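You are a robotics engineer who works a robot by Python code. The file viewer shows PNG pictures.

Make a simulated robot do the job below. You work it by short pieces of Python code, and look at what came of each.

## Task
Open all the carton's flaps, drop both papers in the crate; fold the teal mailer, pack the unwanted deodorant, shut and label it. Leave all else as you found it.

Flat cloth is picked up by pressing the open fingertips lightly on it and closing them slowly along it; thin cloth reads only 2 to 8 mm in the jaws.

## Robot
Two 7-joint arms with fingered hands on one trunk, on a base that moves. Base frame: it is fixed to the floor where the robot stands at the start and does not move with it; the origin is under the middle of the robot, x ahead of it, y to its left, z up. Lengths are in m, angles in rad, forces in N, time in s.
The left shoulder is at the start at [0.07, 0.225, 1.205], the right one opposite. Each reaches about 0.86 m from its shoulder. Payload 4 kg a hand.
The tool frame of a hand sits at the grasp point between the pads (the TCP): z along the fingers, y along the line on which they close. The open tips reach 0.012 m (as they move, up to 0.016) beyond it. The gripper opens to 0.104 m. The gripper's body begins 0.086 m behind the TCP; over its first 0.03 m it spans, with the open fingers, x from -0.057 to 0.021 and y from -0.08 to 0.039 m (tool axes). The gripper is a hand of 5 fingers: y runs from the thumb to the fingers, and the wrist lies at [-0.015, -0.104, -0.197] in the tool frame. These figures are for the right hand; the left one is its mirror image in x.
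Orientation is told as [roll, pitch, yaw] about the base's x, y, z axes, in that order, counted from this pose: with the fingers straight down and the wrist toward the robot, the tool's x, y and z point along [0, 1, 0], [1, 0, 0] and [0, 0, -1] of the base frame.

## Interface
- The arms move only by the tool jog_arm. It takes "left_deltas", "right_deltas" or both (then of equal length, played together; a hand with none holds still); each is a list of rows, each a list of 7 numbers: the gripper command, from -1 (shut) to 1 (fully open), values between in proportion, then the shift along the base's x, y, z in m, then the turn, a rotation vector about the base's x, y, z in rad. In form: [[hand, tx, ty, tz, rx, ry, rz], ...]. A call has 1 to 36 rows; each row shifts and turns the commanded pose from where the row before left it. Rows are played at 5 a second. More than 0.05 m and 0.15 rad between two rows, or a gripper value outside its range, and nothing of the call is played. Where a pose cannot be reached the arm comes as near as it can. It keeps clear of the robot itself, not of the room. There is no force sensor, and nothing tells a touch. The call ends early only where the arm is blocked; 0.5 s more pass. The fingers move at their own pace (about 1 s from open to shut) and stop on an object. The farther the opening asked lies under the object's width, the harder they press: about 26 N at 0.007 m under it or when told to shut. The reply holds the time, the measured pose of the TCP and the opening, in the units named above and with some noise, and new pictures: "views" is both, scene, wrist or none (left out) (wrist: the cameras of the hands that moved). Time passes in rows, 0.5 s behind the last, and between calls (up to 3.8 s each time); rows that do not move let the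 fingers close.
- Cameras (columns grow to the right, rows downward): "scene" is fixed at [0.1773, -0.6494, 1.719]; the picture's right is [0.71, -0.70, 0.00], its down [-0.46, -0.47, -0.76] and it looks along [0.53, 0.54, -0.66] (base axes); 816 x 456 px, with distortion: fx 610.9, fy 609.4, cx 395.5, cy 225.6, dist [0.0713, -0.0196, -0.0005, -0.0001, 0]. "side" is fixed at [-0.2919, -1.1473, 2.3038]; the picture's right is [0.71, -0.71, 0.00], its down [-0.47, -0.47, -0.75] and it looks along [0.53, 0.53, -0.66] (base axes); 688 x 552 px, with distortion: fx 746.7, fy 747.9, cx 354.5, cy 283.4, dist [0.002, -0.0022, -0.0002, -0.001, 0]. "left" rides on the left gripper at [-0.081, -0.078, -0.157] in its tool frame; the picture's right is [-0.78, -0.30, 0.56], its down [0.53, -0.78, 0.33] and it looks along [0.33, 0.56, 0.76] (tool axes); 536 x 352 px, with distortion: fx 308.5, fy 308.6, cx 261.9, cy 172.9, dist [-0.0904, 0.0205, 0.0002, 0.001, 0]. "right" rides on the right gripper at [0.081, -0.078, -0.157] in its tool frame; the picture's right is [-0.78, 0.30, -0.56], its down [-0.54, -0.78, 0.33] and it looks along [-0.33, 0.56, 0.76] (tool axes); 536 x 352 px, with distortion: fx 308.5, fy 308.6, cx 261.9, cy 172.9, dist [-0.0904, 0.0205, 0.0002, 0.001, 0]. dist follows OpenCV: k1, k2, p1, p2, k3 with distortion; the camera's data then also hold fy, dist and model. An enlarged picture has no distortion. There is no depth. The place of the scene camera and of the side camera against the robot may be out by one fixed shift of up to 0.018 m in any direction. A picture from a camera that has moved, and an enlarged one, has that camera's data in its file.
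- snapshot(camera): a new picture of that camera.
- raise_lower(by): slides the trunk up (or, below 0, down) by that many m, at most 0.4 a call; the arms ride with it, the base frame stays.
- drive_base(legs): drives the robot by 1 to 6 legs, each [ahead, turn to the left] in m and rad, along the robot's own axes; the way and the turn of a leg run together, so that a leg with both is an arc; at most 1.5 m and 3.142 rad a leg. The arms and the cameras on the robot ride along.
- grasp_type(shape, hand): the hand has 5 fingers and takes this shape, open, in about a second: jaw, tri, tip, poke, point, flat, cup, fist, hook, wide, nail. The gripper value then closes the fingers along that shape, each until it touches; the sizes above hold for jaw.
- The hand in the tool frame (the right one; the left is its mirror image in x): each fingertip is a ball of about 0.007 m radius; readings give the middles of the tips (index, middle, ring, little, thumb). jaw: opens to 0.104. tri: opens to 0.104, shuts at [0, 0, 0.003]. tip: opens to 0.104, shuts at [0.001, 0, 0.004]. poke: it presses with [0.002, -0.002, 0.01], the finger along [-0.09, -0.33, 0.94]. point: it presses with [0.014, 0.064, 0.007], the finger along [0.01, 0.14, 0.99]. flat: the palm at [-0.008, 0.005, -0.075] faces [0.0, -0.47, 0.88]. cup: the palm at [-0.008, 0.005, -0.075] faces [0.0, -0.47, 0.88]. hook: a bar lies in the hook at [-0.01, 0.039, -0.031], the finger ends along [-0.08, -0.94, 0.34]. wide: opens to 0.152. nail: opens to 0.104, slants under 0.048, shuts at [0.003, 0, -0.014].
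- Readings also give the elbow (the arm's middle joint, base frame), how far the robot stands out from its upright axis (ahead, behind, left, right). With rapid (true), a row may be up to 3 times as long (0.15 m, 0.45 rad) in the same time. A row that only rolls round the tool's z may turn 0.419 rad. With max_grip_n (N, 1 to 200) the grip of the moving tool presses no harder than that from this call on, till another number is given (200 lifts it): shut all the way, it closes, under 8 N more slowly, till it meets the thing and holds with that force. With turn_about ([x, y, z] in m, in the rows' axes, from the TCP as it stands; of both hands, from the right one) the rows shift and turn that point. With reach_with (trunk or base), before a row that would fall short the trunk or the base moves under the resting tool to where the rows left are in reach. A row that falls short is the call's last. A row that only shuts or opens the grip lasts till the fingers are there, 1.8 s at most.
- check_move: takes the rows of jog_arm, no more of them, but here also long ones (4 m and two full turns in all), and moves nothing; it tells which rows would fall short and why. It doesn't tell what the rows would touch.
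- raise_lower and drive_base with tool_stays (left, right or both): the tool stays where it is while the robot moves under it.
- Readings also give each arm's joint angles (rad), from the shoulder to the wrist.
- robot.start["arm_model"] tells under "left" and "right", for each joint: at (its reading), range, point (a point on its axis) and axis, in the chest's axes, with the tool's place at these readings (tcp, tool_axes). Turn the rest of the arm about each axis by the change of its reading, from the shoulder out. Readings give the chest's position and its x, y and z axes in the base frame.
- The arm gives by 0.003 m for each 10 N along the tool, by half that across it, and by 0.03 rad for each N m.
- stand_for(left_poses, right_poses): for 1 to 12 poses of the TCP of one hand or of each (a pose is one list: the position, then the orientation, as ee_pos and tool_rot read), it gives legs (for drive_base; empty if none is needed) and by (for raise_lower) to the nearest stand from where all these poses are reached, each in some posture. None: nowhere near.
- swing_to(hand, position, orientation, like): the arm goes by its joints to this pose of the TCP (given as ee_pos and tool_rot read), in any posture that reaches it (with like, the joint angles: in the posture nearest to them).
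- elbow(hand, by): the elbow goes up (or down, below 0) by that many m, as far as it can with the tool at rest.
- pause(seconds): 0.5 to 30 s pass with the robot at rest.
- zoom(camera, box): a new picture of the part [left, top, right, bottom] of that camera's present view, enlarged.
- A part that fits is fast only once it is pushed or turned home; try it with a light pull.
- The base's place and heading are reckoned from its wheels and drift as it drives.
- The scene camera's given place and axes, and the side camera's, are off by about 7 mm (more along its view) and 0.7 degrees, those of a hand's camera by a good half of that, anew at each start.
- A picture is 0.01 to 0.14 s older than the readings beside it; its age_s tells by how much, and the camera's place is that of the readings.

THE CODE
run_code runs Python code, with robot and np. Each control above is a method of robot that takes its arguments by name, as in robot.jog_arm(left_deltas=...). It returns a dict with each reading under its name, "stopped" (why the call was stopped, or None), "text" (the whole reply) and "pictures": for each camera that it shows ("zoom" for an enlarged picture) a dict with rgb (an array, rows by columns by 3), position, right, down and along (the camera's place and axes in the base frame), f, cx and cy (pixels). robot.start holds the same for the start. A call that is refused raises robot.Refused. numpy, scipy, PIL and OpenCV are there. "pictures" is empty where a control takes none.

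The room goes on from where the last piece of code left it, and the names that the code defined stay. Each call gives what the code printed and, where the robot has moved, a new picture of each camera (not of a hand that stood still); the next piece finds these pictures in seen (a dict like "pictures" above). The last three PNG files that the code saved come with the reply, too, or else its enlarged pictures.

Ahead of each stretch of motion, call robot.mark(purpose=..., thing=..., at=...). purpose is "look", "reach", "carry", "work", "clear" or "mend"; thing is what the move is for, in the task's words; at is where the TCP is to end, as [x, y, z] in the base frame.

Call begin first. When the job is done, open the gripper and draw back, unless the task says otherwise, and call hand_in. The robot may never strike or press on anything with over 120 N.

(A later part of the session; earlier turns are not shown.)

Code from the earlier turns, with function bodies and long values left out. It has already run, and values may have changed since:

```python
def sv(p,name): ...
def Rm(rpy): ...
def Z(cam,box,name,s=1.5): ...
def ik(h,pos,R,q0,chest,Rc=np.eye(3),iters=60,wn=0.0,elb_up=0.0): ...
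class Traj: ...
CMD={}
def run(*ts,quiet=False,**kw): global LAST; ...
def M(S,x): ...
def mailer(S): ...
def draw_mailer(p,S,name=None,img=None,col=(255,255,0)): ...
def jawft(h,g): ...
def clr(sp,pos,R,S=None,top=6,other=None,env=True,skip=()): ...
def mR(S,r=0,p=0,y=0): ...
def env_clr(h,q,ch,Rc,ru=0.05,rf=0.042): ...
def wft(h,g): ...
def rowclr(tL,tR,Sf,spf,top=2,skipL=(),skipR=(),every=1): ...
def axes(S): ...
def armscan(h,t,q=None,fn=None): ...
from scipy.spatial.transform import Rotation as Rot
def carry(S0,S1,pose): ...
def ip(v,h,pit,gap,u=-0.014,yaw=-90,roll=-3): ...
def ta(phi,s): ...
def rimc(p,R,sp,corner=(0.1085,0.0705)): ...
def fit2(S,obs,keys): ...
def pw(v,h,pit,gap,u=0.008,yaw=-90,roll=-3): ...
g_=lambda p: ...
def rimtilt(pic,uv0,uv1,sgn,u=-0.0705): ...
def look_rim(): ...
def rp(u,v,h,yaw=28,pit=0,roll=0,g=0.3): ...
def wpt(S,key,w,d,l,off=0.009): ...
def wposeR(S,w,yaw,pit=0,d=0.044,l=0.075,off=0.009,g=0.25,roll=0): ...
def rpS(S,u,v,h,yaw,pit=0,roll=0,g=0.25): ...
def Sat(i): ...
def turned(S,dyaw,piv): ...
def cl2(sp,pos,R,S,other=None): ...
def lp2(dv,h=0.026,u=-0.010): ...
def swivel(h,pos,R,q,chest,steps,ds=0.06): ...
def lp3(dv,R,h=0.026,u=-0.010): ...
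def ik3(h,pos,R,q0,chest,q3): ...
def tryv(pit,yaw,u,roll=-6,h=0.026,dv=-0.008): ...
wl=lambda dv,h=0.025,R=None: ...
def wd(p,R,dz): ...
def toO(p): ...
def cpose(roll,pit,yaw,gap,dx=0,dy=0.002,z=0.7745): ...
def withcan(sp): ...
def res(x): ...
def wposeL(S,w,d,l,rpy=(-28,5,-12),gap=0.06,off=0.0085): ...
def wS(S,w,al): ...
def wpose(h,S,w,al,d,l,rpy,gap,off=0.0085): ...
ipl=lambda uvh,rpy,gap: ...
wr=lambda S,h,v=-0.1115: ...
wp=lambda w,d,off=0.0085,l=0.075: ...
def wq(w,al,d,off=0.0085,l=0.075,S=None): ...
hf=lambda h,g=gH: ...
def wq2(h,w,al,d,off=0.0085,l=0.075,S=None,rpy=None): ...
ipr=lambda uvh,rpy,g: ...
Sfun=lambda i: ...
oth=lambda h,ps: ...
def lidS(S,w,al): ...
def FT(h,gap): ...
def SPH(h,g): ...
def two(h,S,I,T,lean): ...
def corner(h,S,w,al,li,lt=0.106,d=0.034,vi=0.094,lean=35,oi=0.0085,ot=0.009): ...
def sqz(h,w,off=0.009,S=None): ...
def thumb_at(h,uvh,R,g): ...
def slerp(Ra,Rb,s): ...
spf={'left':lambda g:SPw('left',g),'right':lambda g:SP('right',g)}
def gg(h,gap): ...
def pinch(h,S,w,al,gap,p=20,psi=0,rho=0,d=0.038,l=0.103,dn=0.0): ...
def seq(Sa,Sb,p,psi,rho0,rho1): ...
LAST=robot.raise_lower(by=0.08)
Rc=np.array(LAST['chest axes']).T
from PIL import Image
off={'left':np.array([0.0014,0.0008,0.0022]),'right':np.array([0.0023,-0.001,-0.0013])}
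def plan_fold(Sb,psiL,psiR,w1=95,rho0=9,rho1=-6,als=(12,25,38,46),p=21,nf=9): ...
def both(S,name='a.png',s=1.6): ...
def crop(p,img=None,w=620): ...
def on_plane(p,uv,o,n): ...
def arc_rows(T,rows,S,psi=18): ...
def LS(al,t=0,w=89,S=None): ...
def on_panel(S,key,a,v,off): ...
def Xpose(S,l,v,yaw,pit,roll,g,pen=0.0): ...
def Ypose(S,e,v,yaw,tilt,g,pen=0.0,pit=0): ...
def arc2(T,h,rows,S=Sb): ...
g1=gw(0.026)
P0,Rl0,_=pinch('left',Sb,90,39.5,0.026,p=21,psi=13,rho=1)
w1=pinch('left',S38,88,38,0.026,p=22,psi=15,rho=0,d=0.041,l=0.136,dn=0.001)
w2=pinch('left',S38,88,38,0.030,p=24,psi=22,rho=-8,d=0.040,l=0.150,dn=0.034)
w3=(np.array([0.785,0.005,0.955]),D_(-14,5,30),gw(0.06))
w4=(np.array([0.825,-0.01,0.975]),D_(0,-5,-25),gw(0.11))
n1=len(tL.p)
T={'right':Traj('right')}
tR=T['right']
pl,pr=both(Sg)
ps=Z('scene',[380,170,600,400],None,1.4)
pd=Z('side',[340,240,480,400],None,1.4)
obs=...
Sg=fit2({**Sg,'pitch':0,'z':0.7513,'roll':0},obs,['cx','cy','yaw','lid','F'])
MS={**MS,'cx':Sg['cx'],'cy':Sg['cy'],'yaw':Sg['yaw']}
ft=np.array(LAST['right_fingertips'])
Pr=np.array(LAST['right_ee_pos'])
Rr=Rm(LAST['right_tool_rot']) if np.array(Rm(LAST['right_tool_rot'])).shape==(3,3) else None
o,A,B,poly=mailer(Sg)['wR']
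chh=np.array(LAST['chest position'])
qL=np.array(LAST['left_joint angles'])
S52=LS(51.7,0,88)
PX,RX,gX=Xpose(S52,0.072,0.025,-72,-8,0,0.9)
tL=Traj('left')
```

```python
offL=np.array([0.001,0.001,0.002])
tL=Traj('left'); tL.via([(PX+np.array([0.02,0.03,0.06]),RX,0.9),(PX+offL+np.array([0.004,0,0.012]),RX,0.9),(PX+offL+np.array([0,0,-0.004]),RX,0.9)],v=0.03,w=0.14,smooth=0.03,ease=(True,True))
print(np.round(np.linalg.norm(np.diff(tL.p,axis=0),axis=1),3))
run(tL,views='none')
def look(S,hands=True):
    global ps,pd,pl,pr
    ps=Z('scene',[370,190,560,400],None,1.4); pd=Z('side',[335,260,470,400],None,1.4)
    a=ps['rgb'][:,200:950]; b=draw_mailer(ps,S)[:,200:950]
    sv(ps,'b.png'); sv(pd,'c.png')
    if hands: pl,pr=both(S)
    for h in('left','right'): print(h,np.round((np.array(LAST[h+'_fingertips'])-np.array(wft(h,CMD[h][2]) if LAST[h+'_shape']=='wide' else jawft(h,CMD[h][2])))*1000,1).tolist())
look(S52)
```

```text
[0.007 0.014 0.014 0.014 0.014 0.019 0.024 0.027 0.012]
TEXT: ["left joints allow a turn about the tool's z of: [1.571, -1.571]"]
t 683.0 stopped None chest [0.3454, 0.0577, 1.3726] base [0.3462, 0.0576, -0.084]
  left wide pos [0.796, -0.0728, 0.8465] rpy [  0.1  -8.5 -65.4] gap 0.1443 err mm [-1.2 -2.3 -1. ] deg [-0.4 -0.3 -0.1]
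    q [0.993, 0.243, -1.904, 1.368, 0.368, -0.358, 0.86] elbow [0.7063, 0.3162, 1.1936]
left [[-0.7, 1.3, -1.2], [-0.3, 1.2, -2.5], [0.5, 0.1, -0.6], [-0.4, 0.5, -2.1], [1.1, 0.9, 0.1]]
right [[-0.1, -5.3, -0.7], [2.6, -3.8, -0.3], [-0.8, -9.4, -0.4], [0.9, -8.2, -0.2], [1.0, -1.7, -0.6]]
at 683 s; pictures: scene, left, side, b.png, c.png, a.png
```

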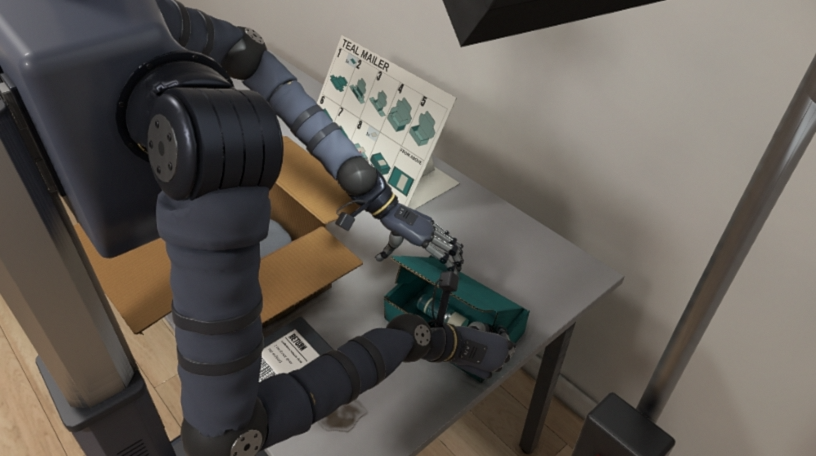

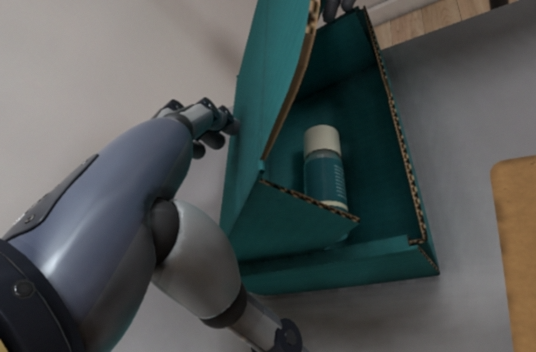

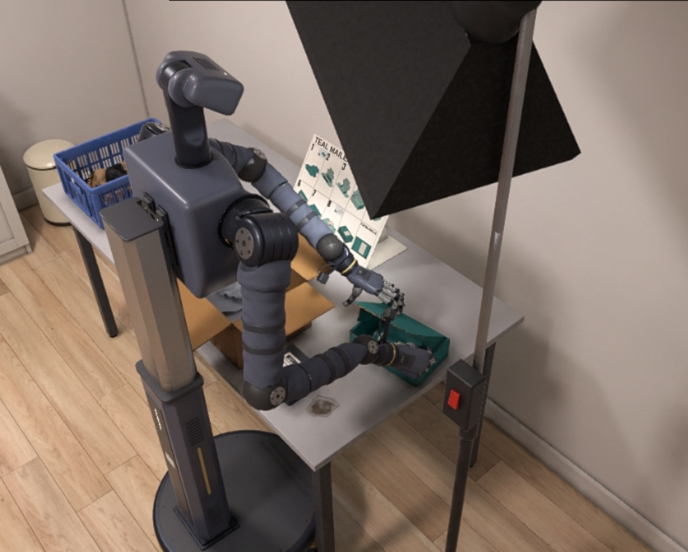

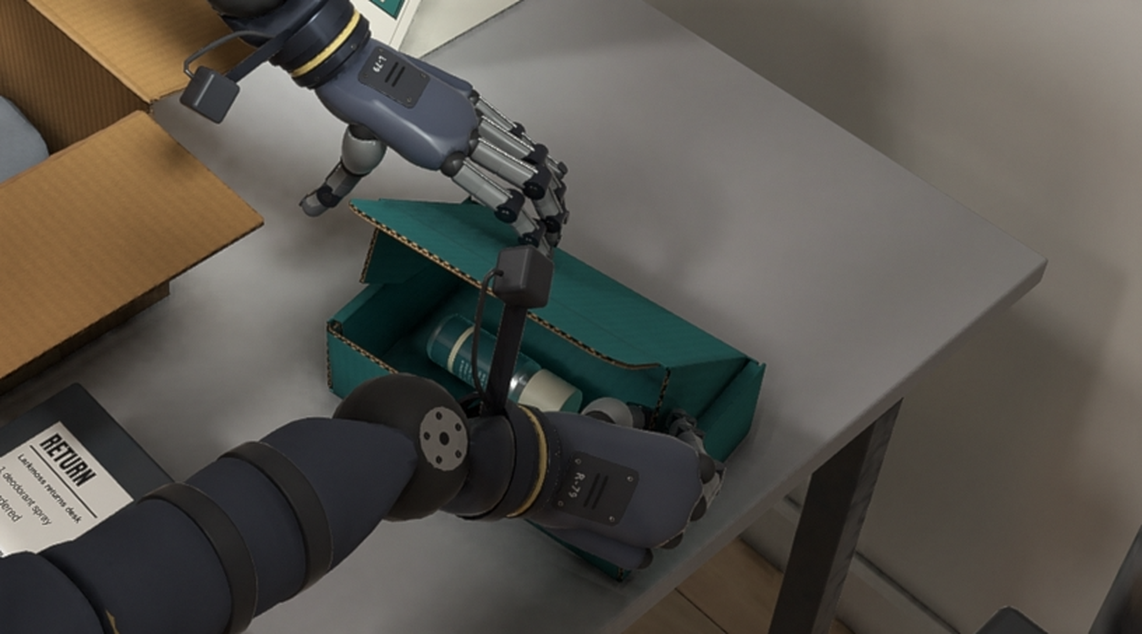

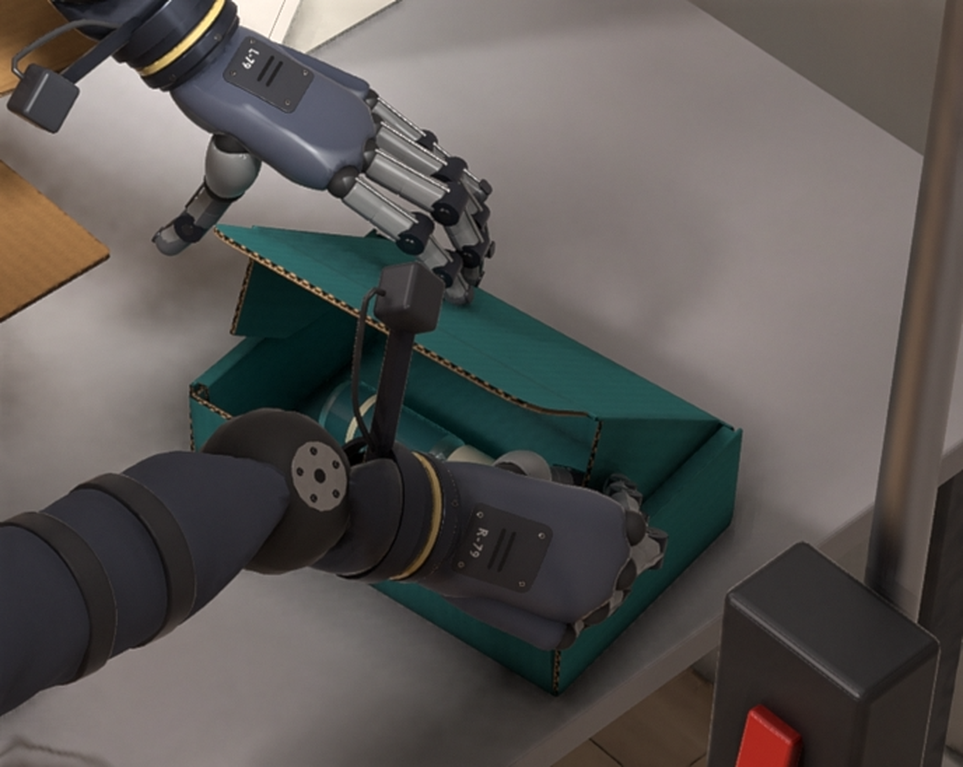

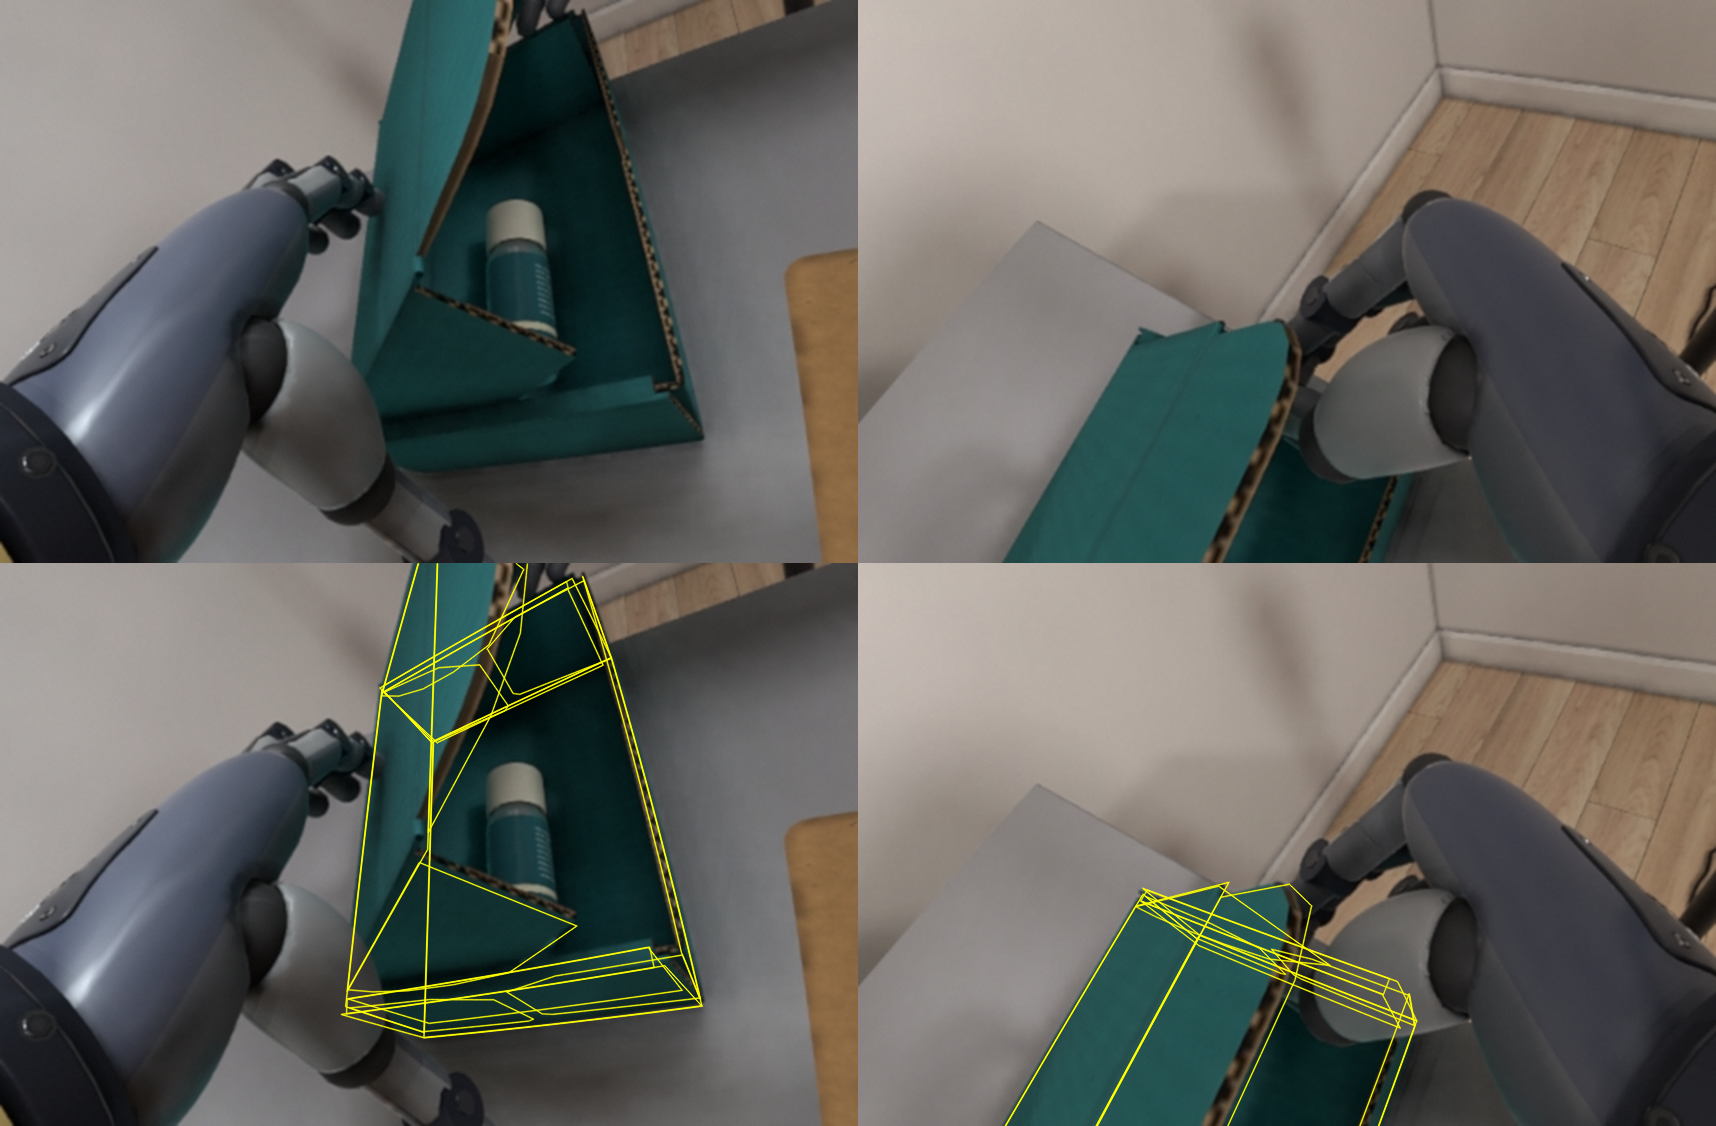

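```python
S51=LS(50.7,0,88); U_,V_,Z_=axes(MS)
a_=mailer(S51)['lid'][1]; n_l=np.cross(mailer(S51)['lid'][1],mailer(S51)['lid'][2])
Pc,Rcur,_=CMD['right']; g1=gg('right',0.026)
P1=Pc+np.array([-0.0005,0.001,0.002])
tR=Traj('right'); tR.add(P1,Rcur,g1); tR.hold(1)
Ra=Rot.from_rotvec(V_*np.radians(2)).as_matrix()@Rcur
wa=(P1+a_*0.034+n_l*0.002-V_*0.002,Ra,g1)
Rb=slerp(Rcur,mR(MS,0,0,-10),0.18)
wb=(P1+a_*0.050-V_*0.036,Rb,gg('right',0.03))
tR.via([wa,wb],v=0.016,w=0.10,smooth=0.01,ease=(True,False))
n1=len(tR.p)
wc=(M(MS,[-0.085,-0.175,0.185]),slerp(Rcur,mR(MS,0,0,-10),0.6),0.3)
tR.via([wc],v=0.035,w=0.14,ease=(False,True))
rowclr(None,tR,S51,spf,top=3); print(armscan('right',tR)[0])
print(robot.check_move(right_deltas=tR.rows())['text'][:100])
```

```text
0  || R -4.9 wR th2+ | -4.9 wR th3+ | 1.4 R ringN-
1  || R 8.4 wR th2+ | 8.7 wR th3+ | 10.1 R ring3-
2  || R 8.4 wR th2+ | 8.7 wR th3+ | 10.1 R ring3-
3  || R 8.3 wR th3+ | 9.7 wR th2+ | 13.2 R ring3-
4  || R 8.2 wR th3+ | 14.5 tuck th1+ | 15.5 wR mid3-
5  || R 11.8 wR th3+ | 15.6 tuck th1+ | 19.4 wR idx3-
6  || R 15.3 wR th3+ | 17.8 tuck th1+ | 19.0 wR thN+
7  || R 21.9 wR th3- | 22.3 wR thN+ | 23.1 tuck th1+
8  || R 30.6 wR thN- | 30.7 tuck th2+ | 30.8 tuck th1+
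9  || R 30.6 tuck th2+ | 33.4 tuck th3+ | 33.9 tuck th1+
10  || R 32.3 tuck th2+ | 34.8 tuck th3+ | 39.4 tuck th1+
11  || R 36.6 tuck th2+ | 39.1 tuck th3+
12  || R 
13  || R 
14  || R 
[258, 258, 258, 256, 252, 245, 226, 205, 186, 167, 149, 131, 115, 99, 93]
every row is in reach
right fingertips at the last pose, as now bent (base frame): [[0.745, -0.348,
at 683 s; pictures: scene, side
```

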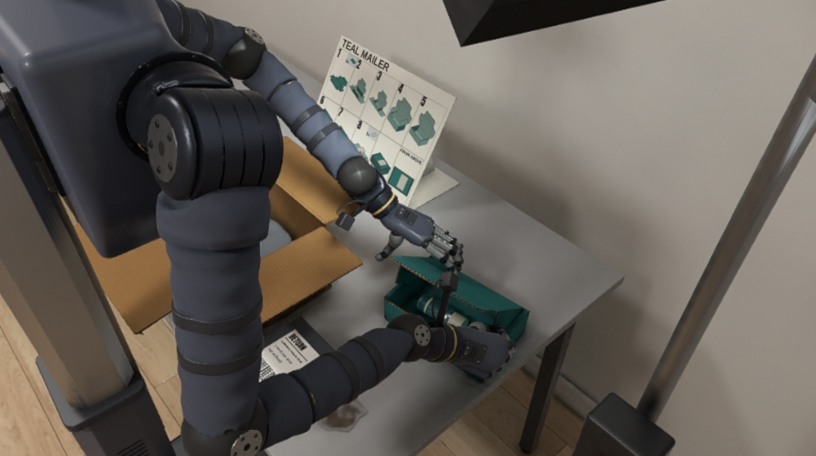

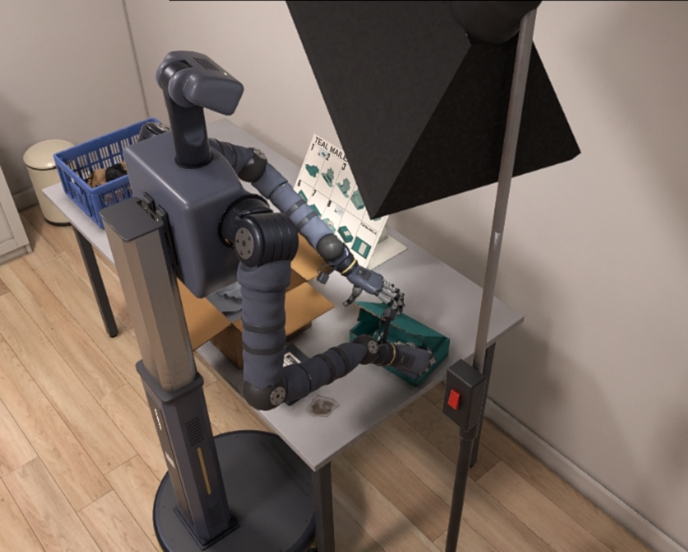

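```python
robot.mark(purpose='clear',thing='right wing of the lid',at=[float(x) for x in wb[0]])
tR=Traj('right'); tR.add(P1,Rcur,g1); tR.hold(1)
tL=Traj('left'); tL.add(CMD['left'][0]+np.array([0,0,-0.003]),CMD['left'][1],0.9)
run(tL,tR,views='none'); look(S51)
```

```text
TEXT: ["left joints allow a turn about the tool's z of: [1.571, -1.571]", "right joints allow a turn about the tool's z of: [2.967, -5.236]"]
t 683.8 stopped None chest [0.3457, 0.0574, 1.3725] base [0.3462, 0.0576, -0.084]
  left wide pos [0.7974, -0.0725, 0.8447] rpy [  0.1  -8.5 -65.4] gap 0.1451 err mm [ 0.2 -2.   0.2] deg [-0.4 -0.3 -0. ]
    q [0.986, 0.244, -1.897, 1.363, 0.361, -0.351, 0.859] elbow [0.7046, 0.3153, 1.1867]
  right jaw pos [0.7844, -0.2829, 0.8548] rpy [ 54.1   6.8 -72.1] gap 0.0041 err mm [-1.2  0.7  1.5] deg [-0.  -0.1 -0.2]
    q [-0.349, 0.257, -0.068, 1.693, -0.559, -0.485, 2.206] elbow [0.2993, -0.2466, 1.0648]
left [[-0.7, 1.3, -1.2], [-0.3, 1.2, -2.5], [0.5, 0.1, -0.6], [-0.4, 0.5, -2.1], [1.1, 0.9, 0.1]]
right [[0.2, -13.5, 0.6], [4.4, -11.7, -0.5], [-0.7, -15.7, 0.3], [0.9, -15.8, 1.4], [0.4, 6.7, 1.0]]
at 684 s; pictures: scene, right, side, b.png, c.png, a.png
```

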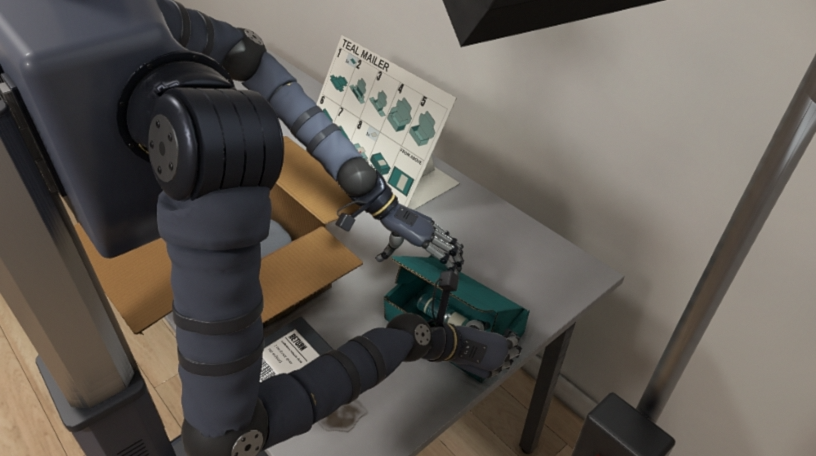

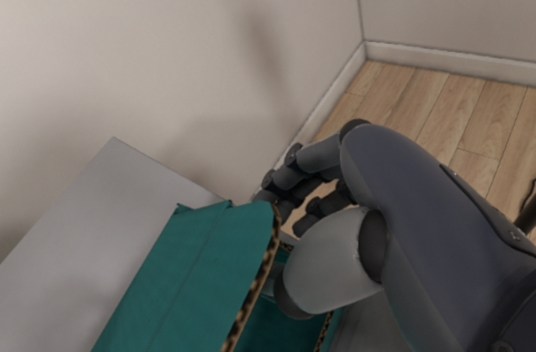

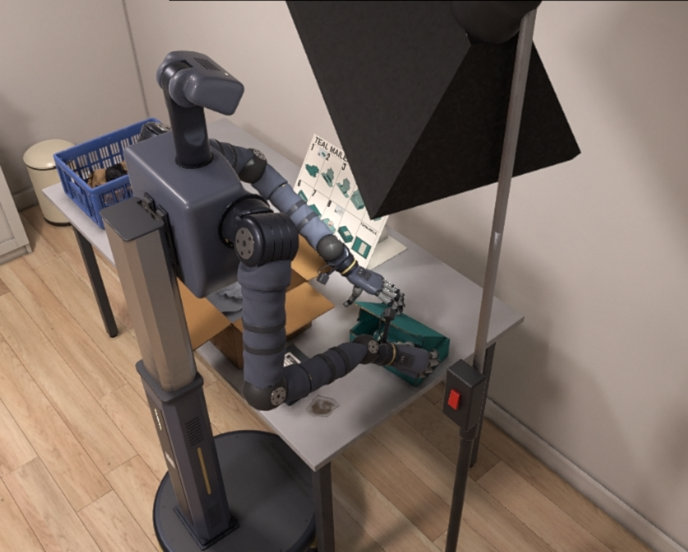

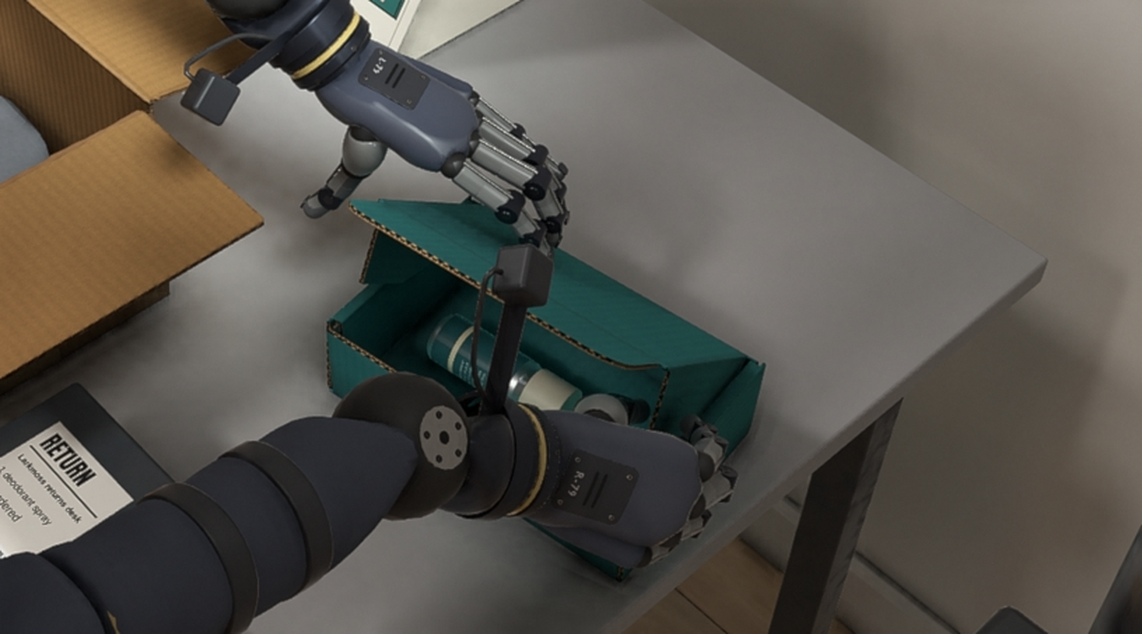

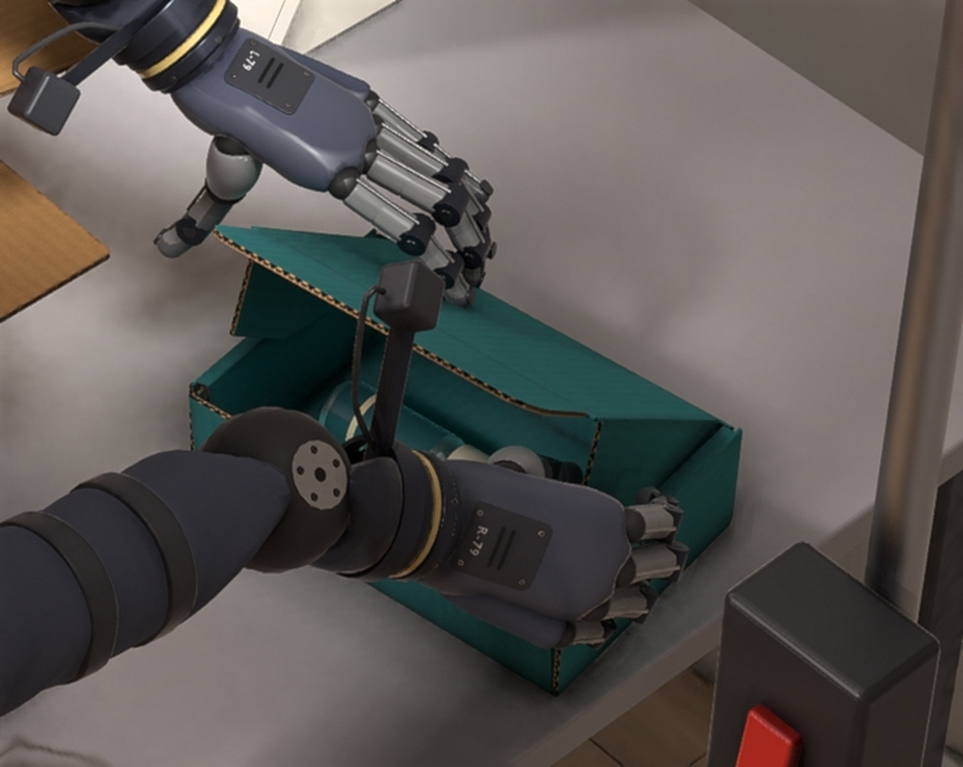

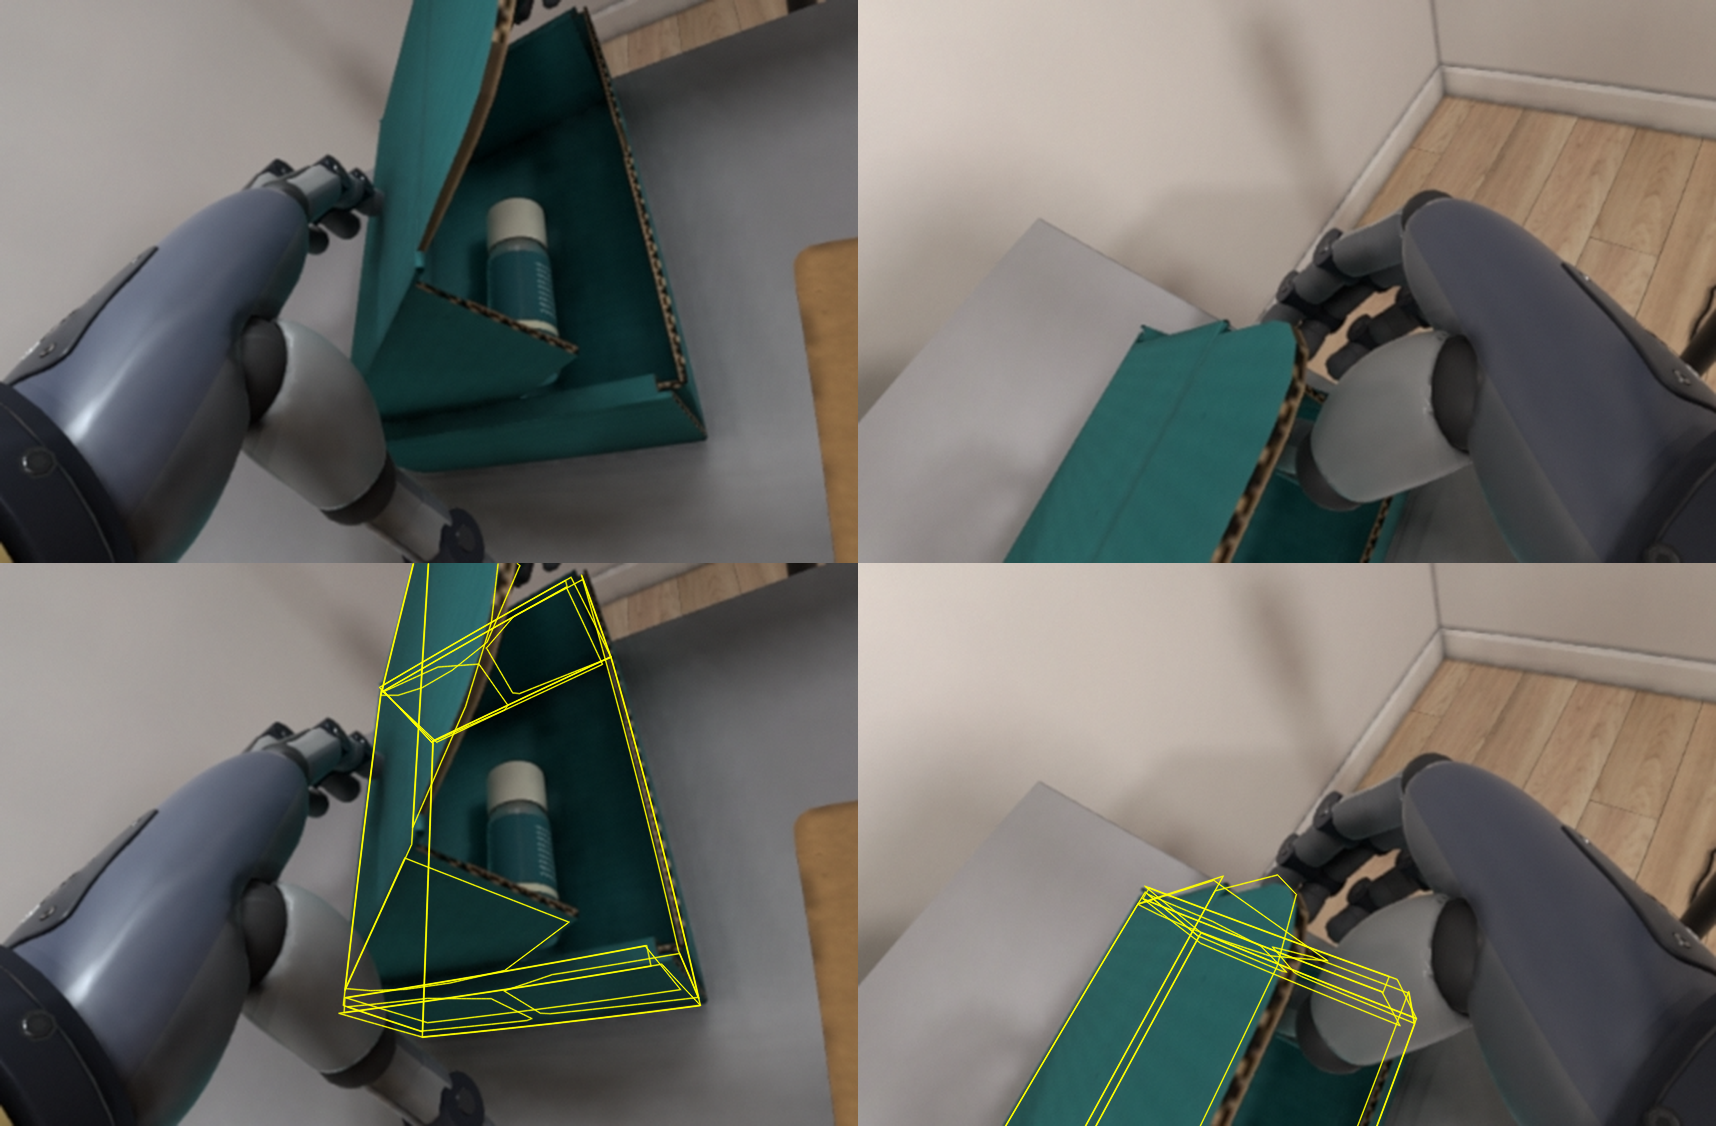

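```python
tR=Traj('right'); tR.via([wa,wb],v=0.016,w=0.10,smooth=0.01,ease=(True,False)); n1=len(tR.p)
S86=LS(86,0,88)
PY,RY,gY=Ypose(S86,0.053,0.0,-8,0,1.0)
wc=(M(MS,[-0.08,-0.145,0.155]),slerp(Rcur,RY,0.55),0.3)
wd=(PY+np.array([-0.004,-0.02,0.035]),RY,1.0)
tR.via([wc,wd],v=0.03,w=0.14,smooth=0.04,ease=(False,True))
tL=Traj('left'); tL.hold(n1-1); als=[51]*n1
for al in (53,57,62,68,74,79,83,86):
    s=(al-51)/35; P,R,g=Xpose(LS(al,0,88),0.072-0.004*s,0.025,-72,-8,0,0.9); tL.add(P+offL+np.array([0,0,-0.006]),R,g); als.append(al)
als+=[86]*30
print(n1,len(tL),len(tR),np.round(np.diff(tL.p,axis=0)[n1-1:]*1000).tolist())
rowclr(tL,tR,lambda i:LS(als[max(i-1,0)],0,88),spf,top=2,skipL=('lid',)); print(armscan('right',tR)[0])
tL.hold(len(tR)-len(tL))
print(robot.check_move(left_deltas=tL.rows(),right_deltas=tR.rows())['text'][:100])
```

```text
7 14 16 [[-1.0, -0.0, -0.0], [-3.0, -0.0, -4.0], [-3.0, -0.0, -5.0], [-3.0, -0.0, -7.0], [-3.0, -0.0, -7.0], [-2.0, -0.0, -6.0], [-1.0, -0.0, -5.0], [-0.0, -0.0, -4.0]]
0  L 24.3 wL th1- | 24.9 wL palm+ || R 8.4 wR th2+ | 8.7 wR th3+
1  L 24.3 wL th1- | 24.9 wL palm+ || R 8.3 wR th3+ | 9.6 wR th2+
2  L 24.3 wL th1- | 24.9 wL palm+ || R 8.2 wR th3+ | 13.5 tuck th1+
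3  L 24.3 wL th1- | 24.9 wL palm+ || R 11.8 wR th3+ | 14.6 tuck th1+
4  L 24.3 wL th1- | 24.9 wL palm+ || R 15.3 wR th3+ | 16.9 tuck th1+
5  L 24.3 wL th1- | 24.9 wL palm+ || R 21.8 wR th3- | 22.3 tuck th1+
6  L 24.3 wL th1- | 24.9 wL palm+ || R 29.9 tuck th2+ | 30.1 tuck th1+
7  L 23.9 wL th1- | 24.1 wL palm+ || R 29.0 tuck th2+ | 29.7 tuck th1+
8  L 23.7 wL palm+ | 23.7 wL th1- || R 24.2 tuck th2+ | 26.9 tuck th3+
9  L 25.3 wL th1- | 26.4 wL palm+ || R 16.1 tuck th2+ | 18.6 tuck th3+
10  L 27.1 wL th1- | 29.9 wL palm+ || R 7.7 tuck th2+ | 9.5 tuck th3+
11  L 29.8 wL th1- | 32.8 B ringN+ || R -3.1 tuck th3- | 3.7 tuck thN+
12  L 30.6 B ringN+ | 30.8 B ring3+ || R 6.0 tuck thN- | 7.9 tuck th3-
13  L 29.2 B ringN+ | 29.4 B ring3+ || R 19.6 tuck thN- | 19.9 tuck th3-
14  L 28.3 B ringN+ | 28.6 B ring3+ || R 29.4 tuck th3- | 31.4 tuck thN-
15  L 28.3 B ringN+ | 28.6 B ring3+ || R 36.3 tuck th3- | 39.7 tuck thN-
16  L 28.3 B ringN+ | 28.6 B ring3+ || R 35.0 tuck th3- | 38.9 tuck thN-
[258, 256, 252, 245, 226, 206, 186, 170, 155, 140, 130, 124, 123, 122, 121, 119, 117]
every row is in reach
left fingertips at the last pose, as now bent (base frame): [[0.807, -0.146, 0
at 684 s; pictures: scene, side
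```

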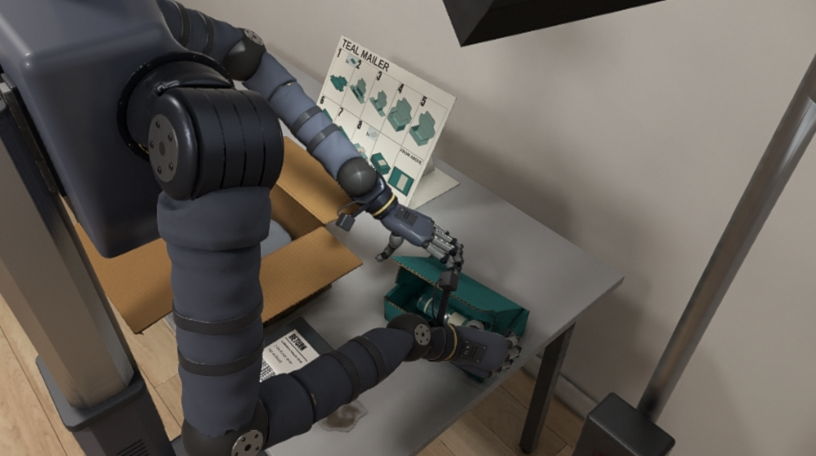

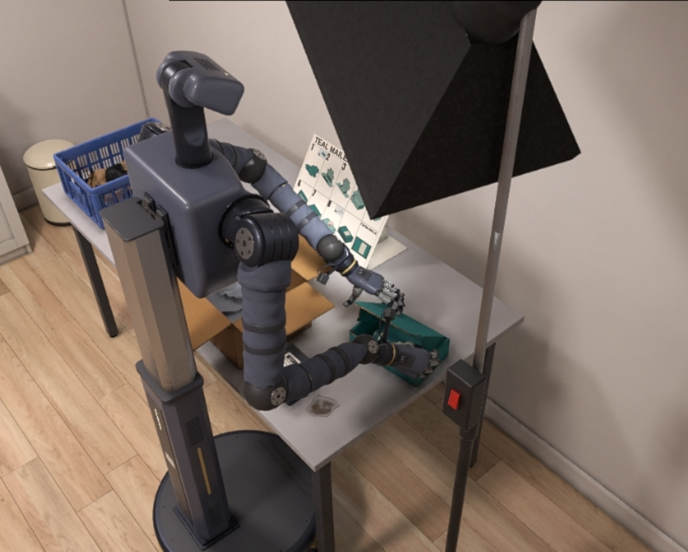

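```python
tR=Traj('right'); tR.via([wa,wb],v=0.016,w=0.10,smooth=0.01,ease=(True,False))
wc=(M(MS,[-0.078,-0.168,0.155]),slerp(Rcur,RY,0.5),0.0); wc2=(M(MS,[-0.074,-0.14,0.15]),slerp(Rcur,RY,0.8),0.7)
tR.via([wc,wc2,wd],n=13,smooth=0.03,ease=(False,True))
tL.hold(len(tR)-len(tL))
mins=[float((clr(spf['right'](tR.g[i]),tR.p[i],tR.R[i],LS(als[max(i-1,0)],0,88),top=1,other=(spf['left'](0.9),tL.p[i],tL.R[i])) or '40').split()[0]) for i in range(len(tR.p))]
print(mins, min(armscan('right',tR)[0]))
ck=robot.check_move(left_deltas=tL.rows(),right_deltas=tR.rows())['text']; print(ck[:40])
if min(mins[6:])>18 and ck.startswith('every'):
    robot.mark(purpose='work',thing='press the mailer lid down; right thumb to the tuck flap',at=[float(x) for x in tL.p[-1]])
    run(tL,tR,views='none'); look(S86)
```

```text
[8.4, 8.3, 8.2, 11.8, 15.3, 21.8, 29.9, 31.6, 29.6, 26.5, 30.2, 31.8, 34.4, 40.0, 40.0, 40.0, 40.0, 40.0, 37.2, 35.0] 95
every row is in reach
left fingertips at
TEXT: ["left joints allow a turn about the tool's z of: [1.396, -1.396]", "right joints allow a turn about the tool's z of: [1.92, -0.873]"]
t 688.3 stopped None chest [0.3464, 0.057, 1.3705] base [0.3462, 0.0576, -0.084]
  left wide pos [0.7803, -0.0742, 0.8081] rpy [  0.1  -8.9 -65.4] gap 0.1439 err mm [-1.  -1.8  0.7] deg [-0.8 -0.5 -0.1]
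    q [0.876, 0.216, -1.862, 1.274, 0.248, -0.316, 0.88] elbow [0.6867, 0.3065, 1.159]
  right jaw pos [0.7365, -0.2034, 0.8801] rpy [ 0.3 -0.1 -1.4] gap 0.0984 err mm [-2.6  3.1  1.2] deg [ 0.3 -0.1 -0.1]
    q [0.14, 0.909, -0.89, 2.004, 0.089, -0.965, 1.079] elbow [0.4162, -0.4277, 1.1589]
left [[-0.7, -0.5, 0.1], [-0.3, 1.2, -2.5], [0.5, 0.1, -0.6], [-0.4, 0.5, -2.1], [-0.6, 0.4, 0.5]]
right [[-0.3, -4.5, 0.7], [-0.1, -0.1, -0.2], [-0.6, -0.8, 0.6], [0.0, 0.3, 0.5], [-0.3, 0.8, 0.0]]
at 688 s; pictures: scene, right, left, side, b.png, c.png, a.png
```

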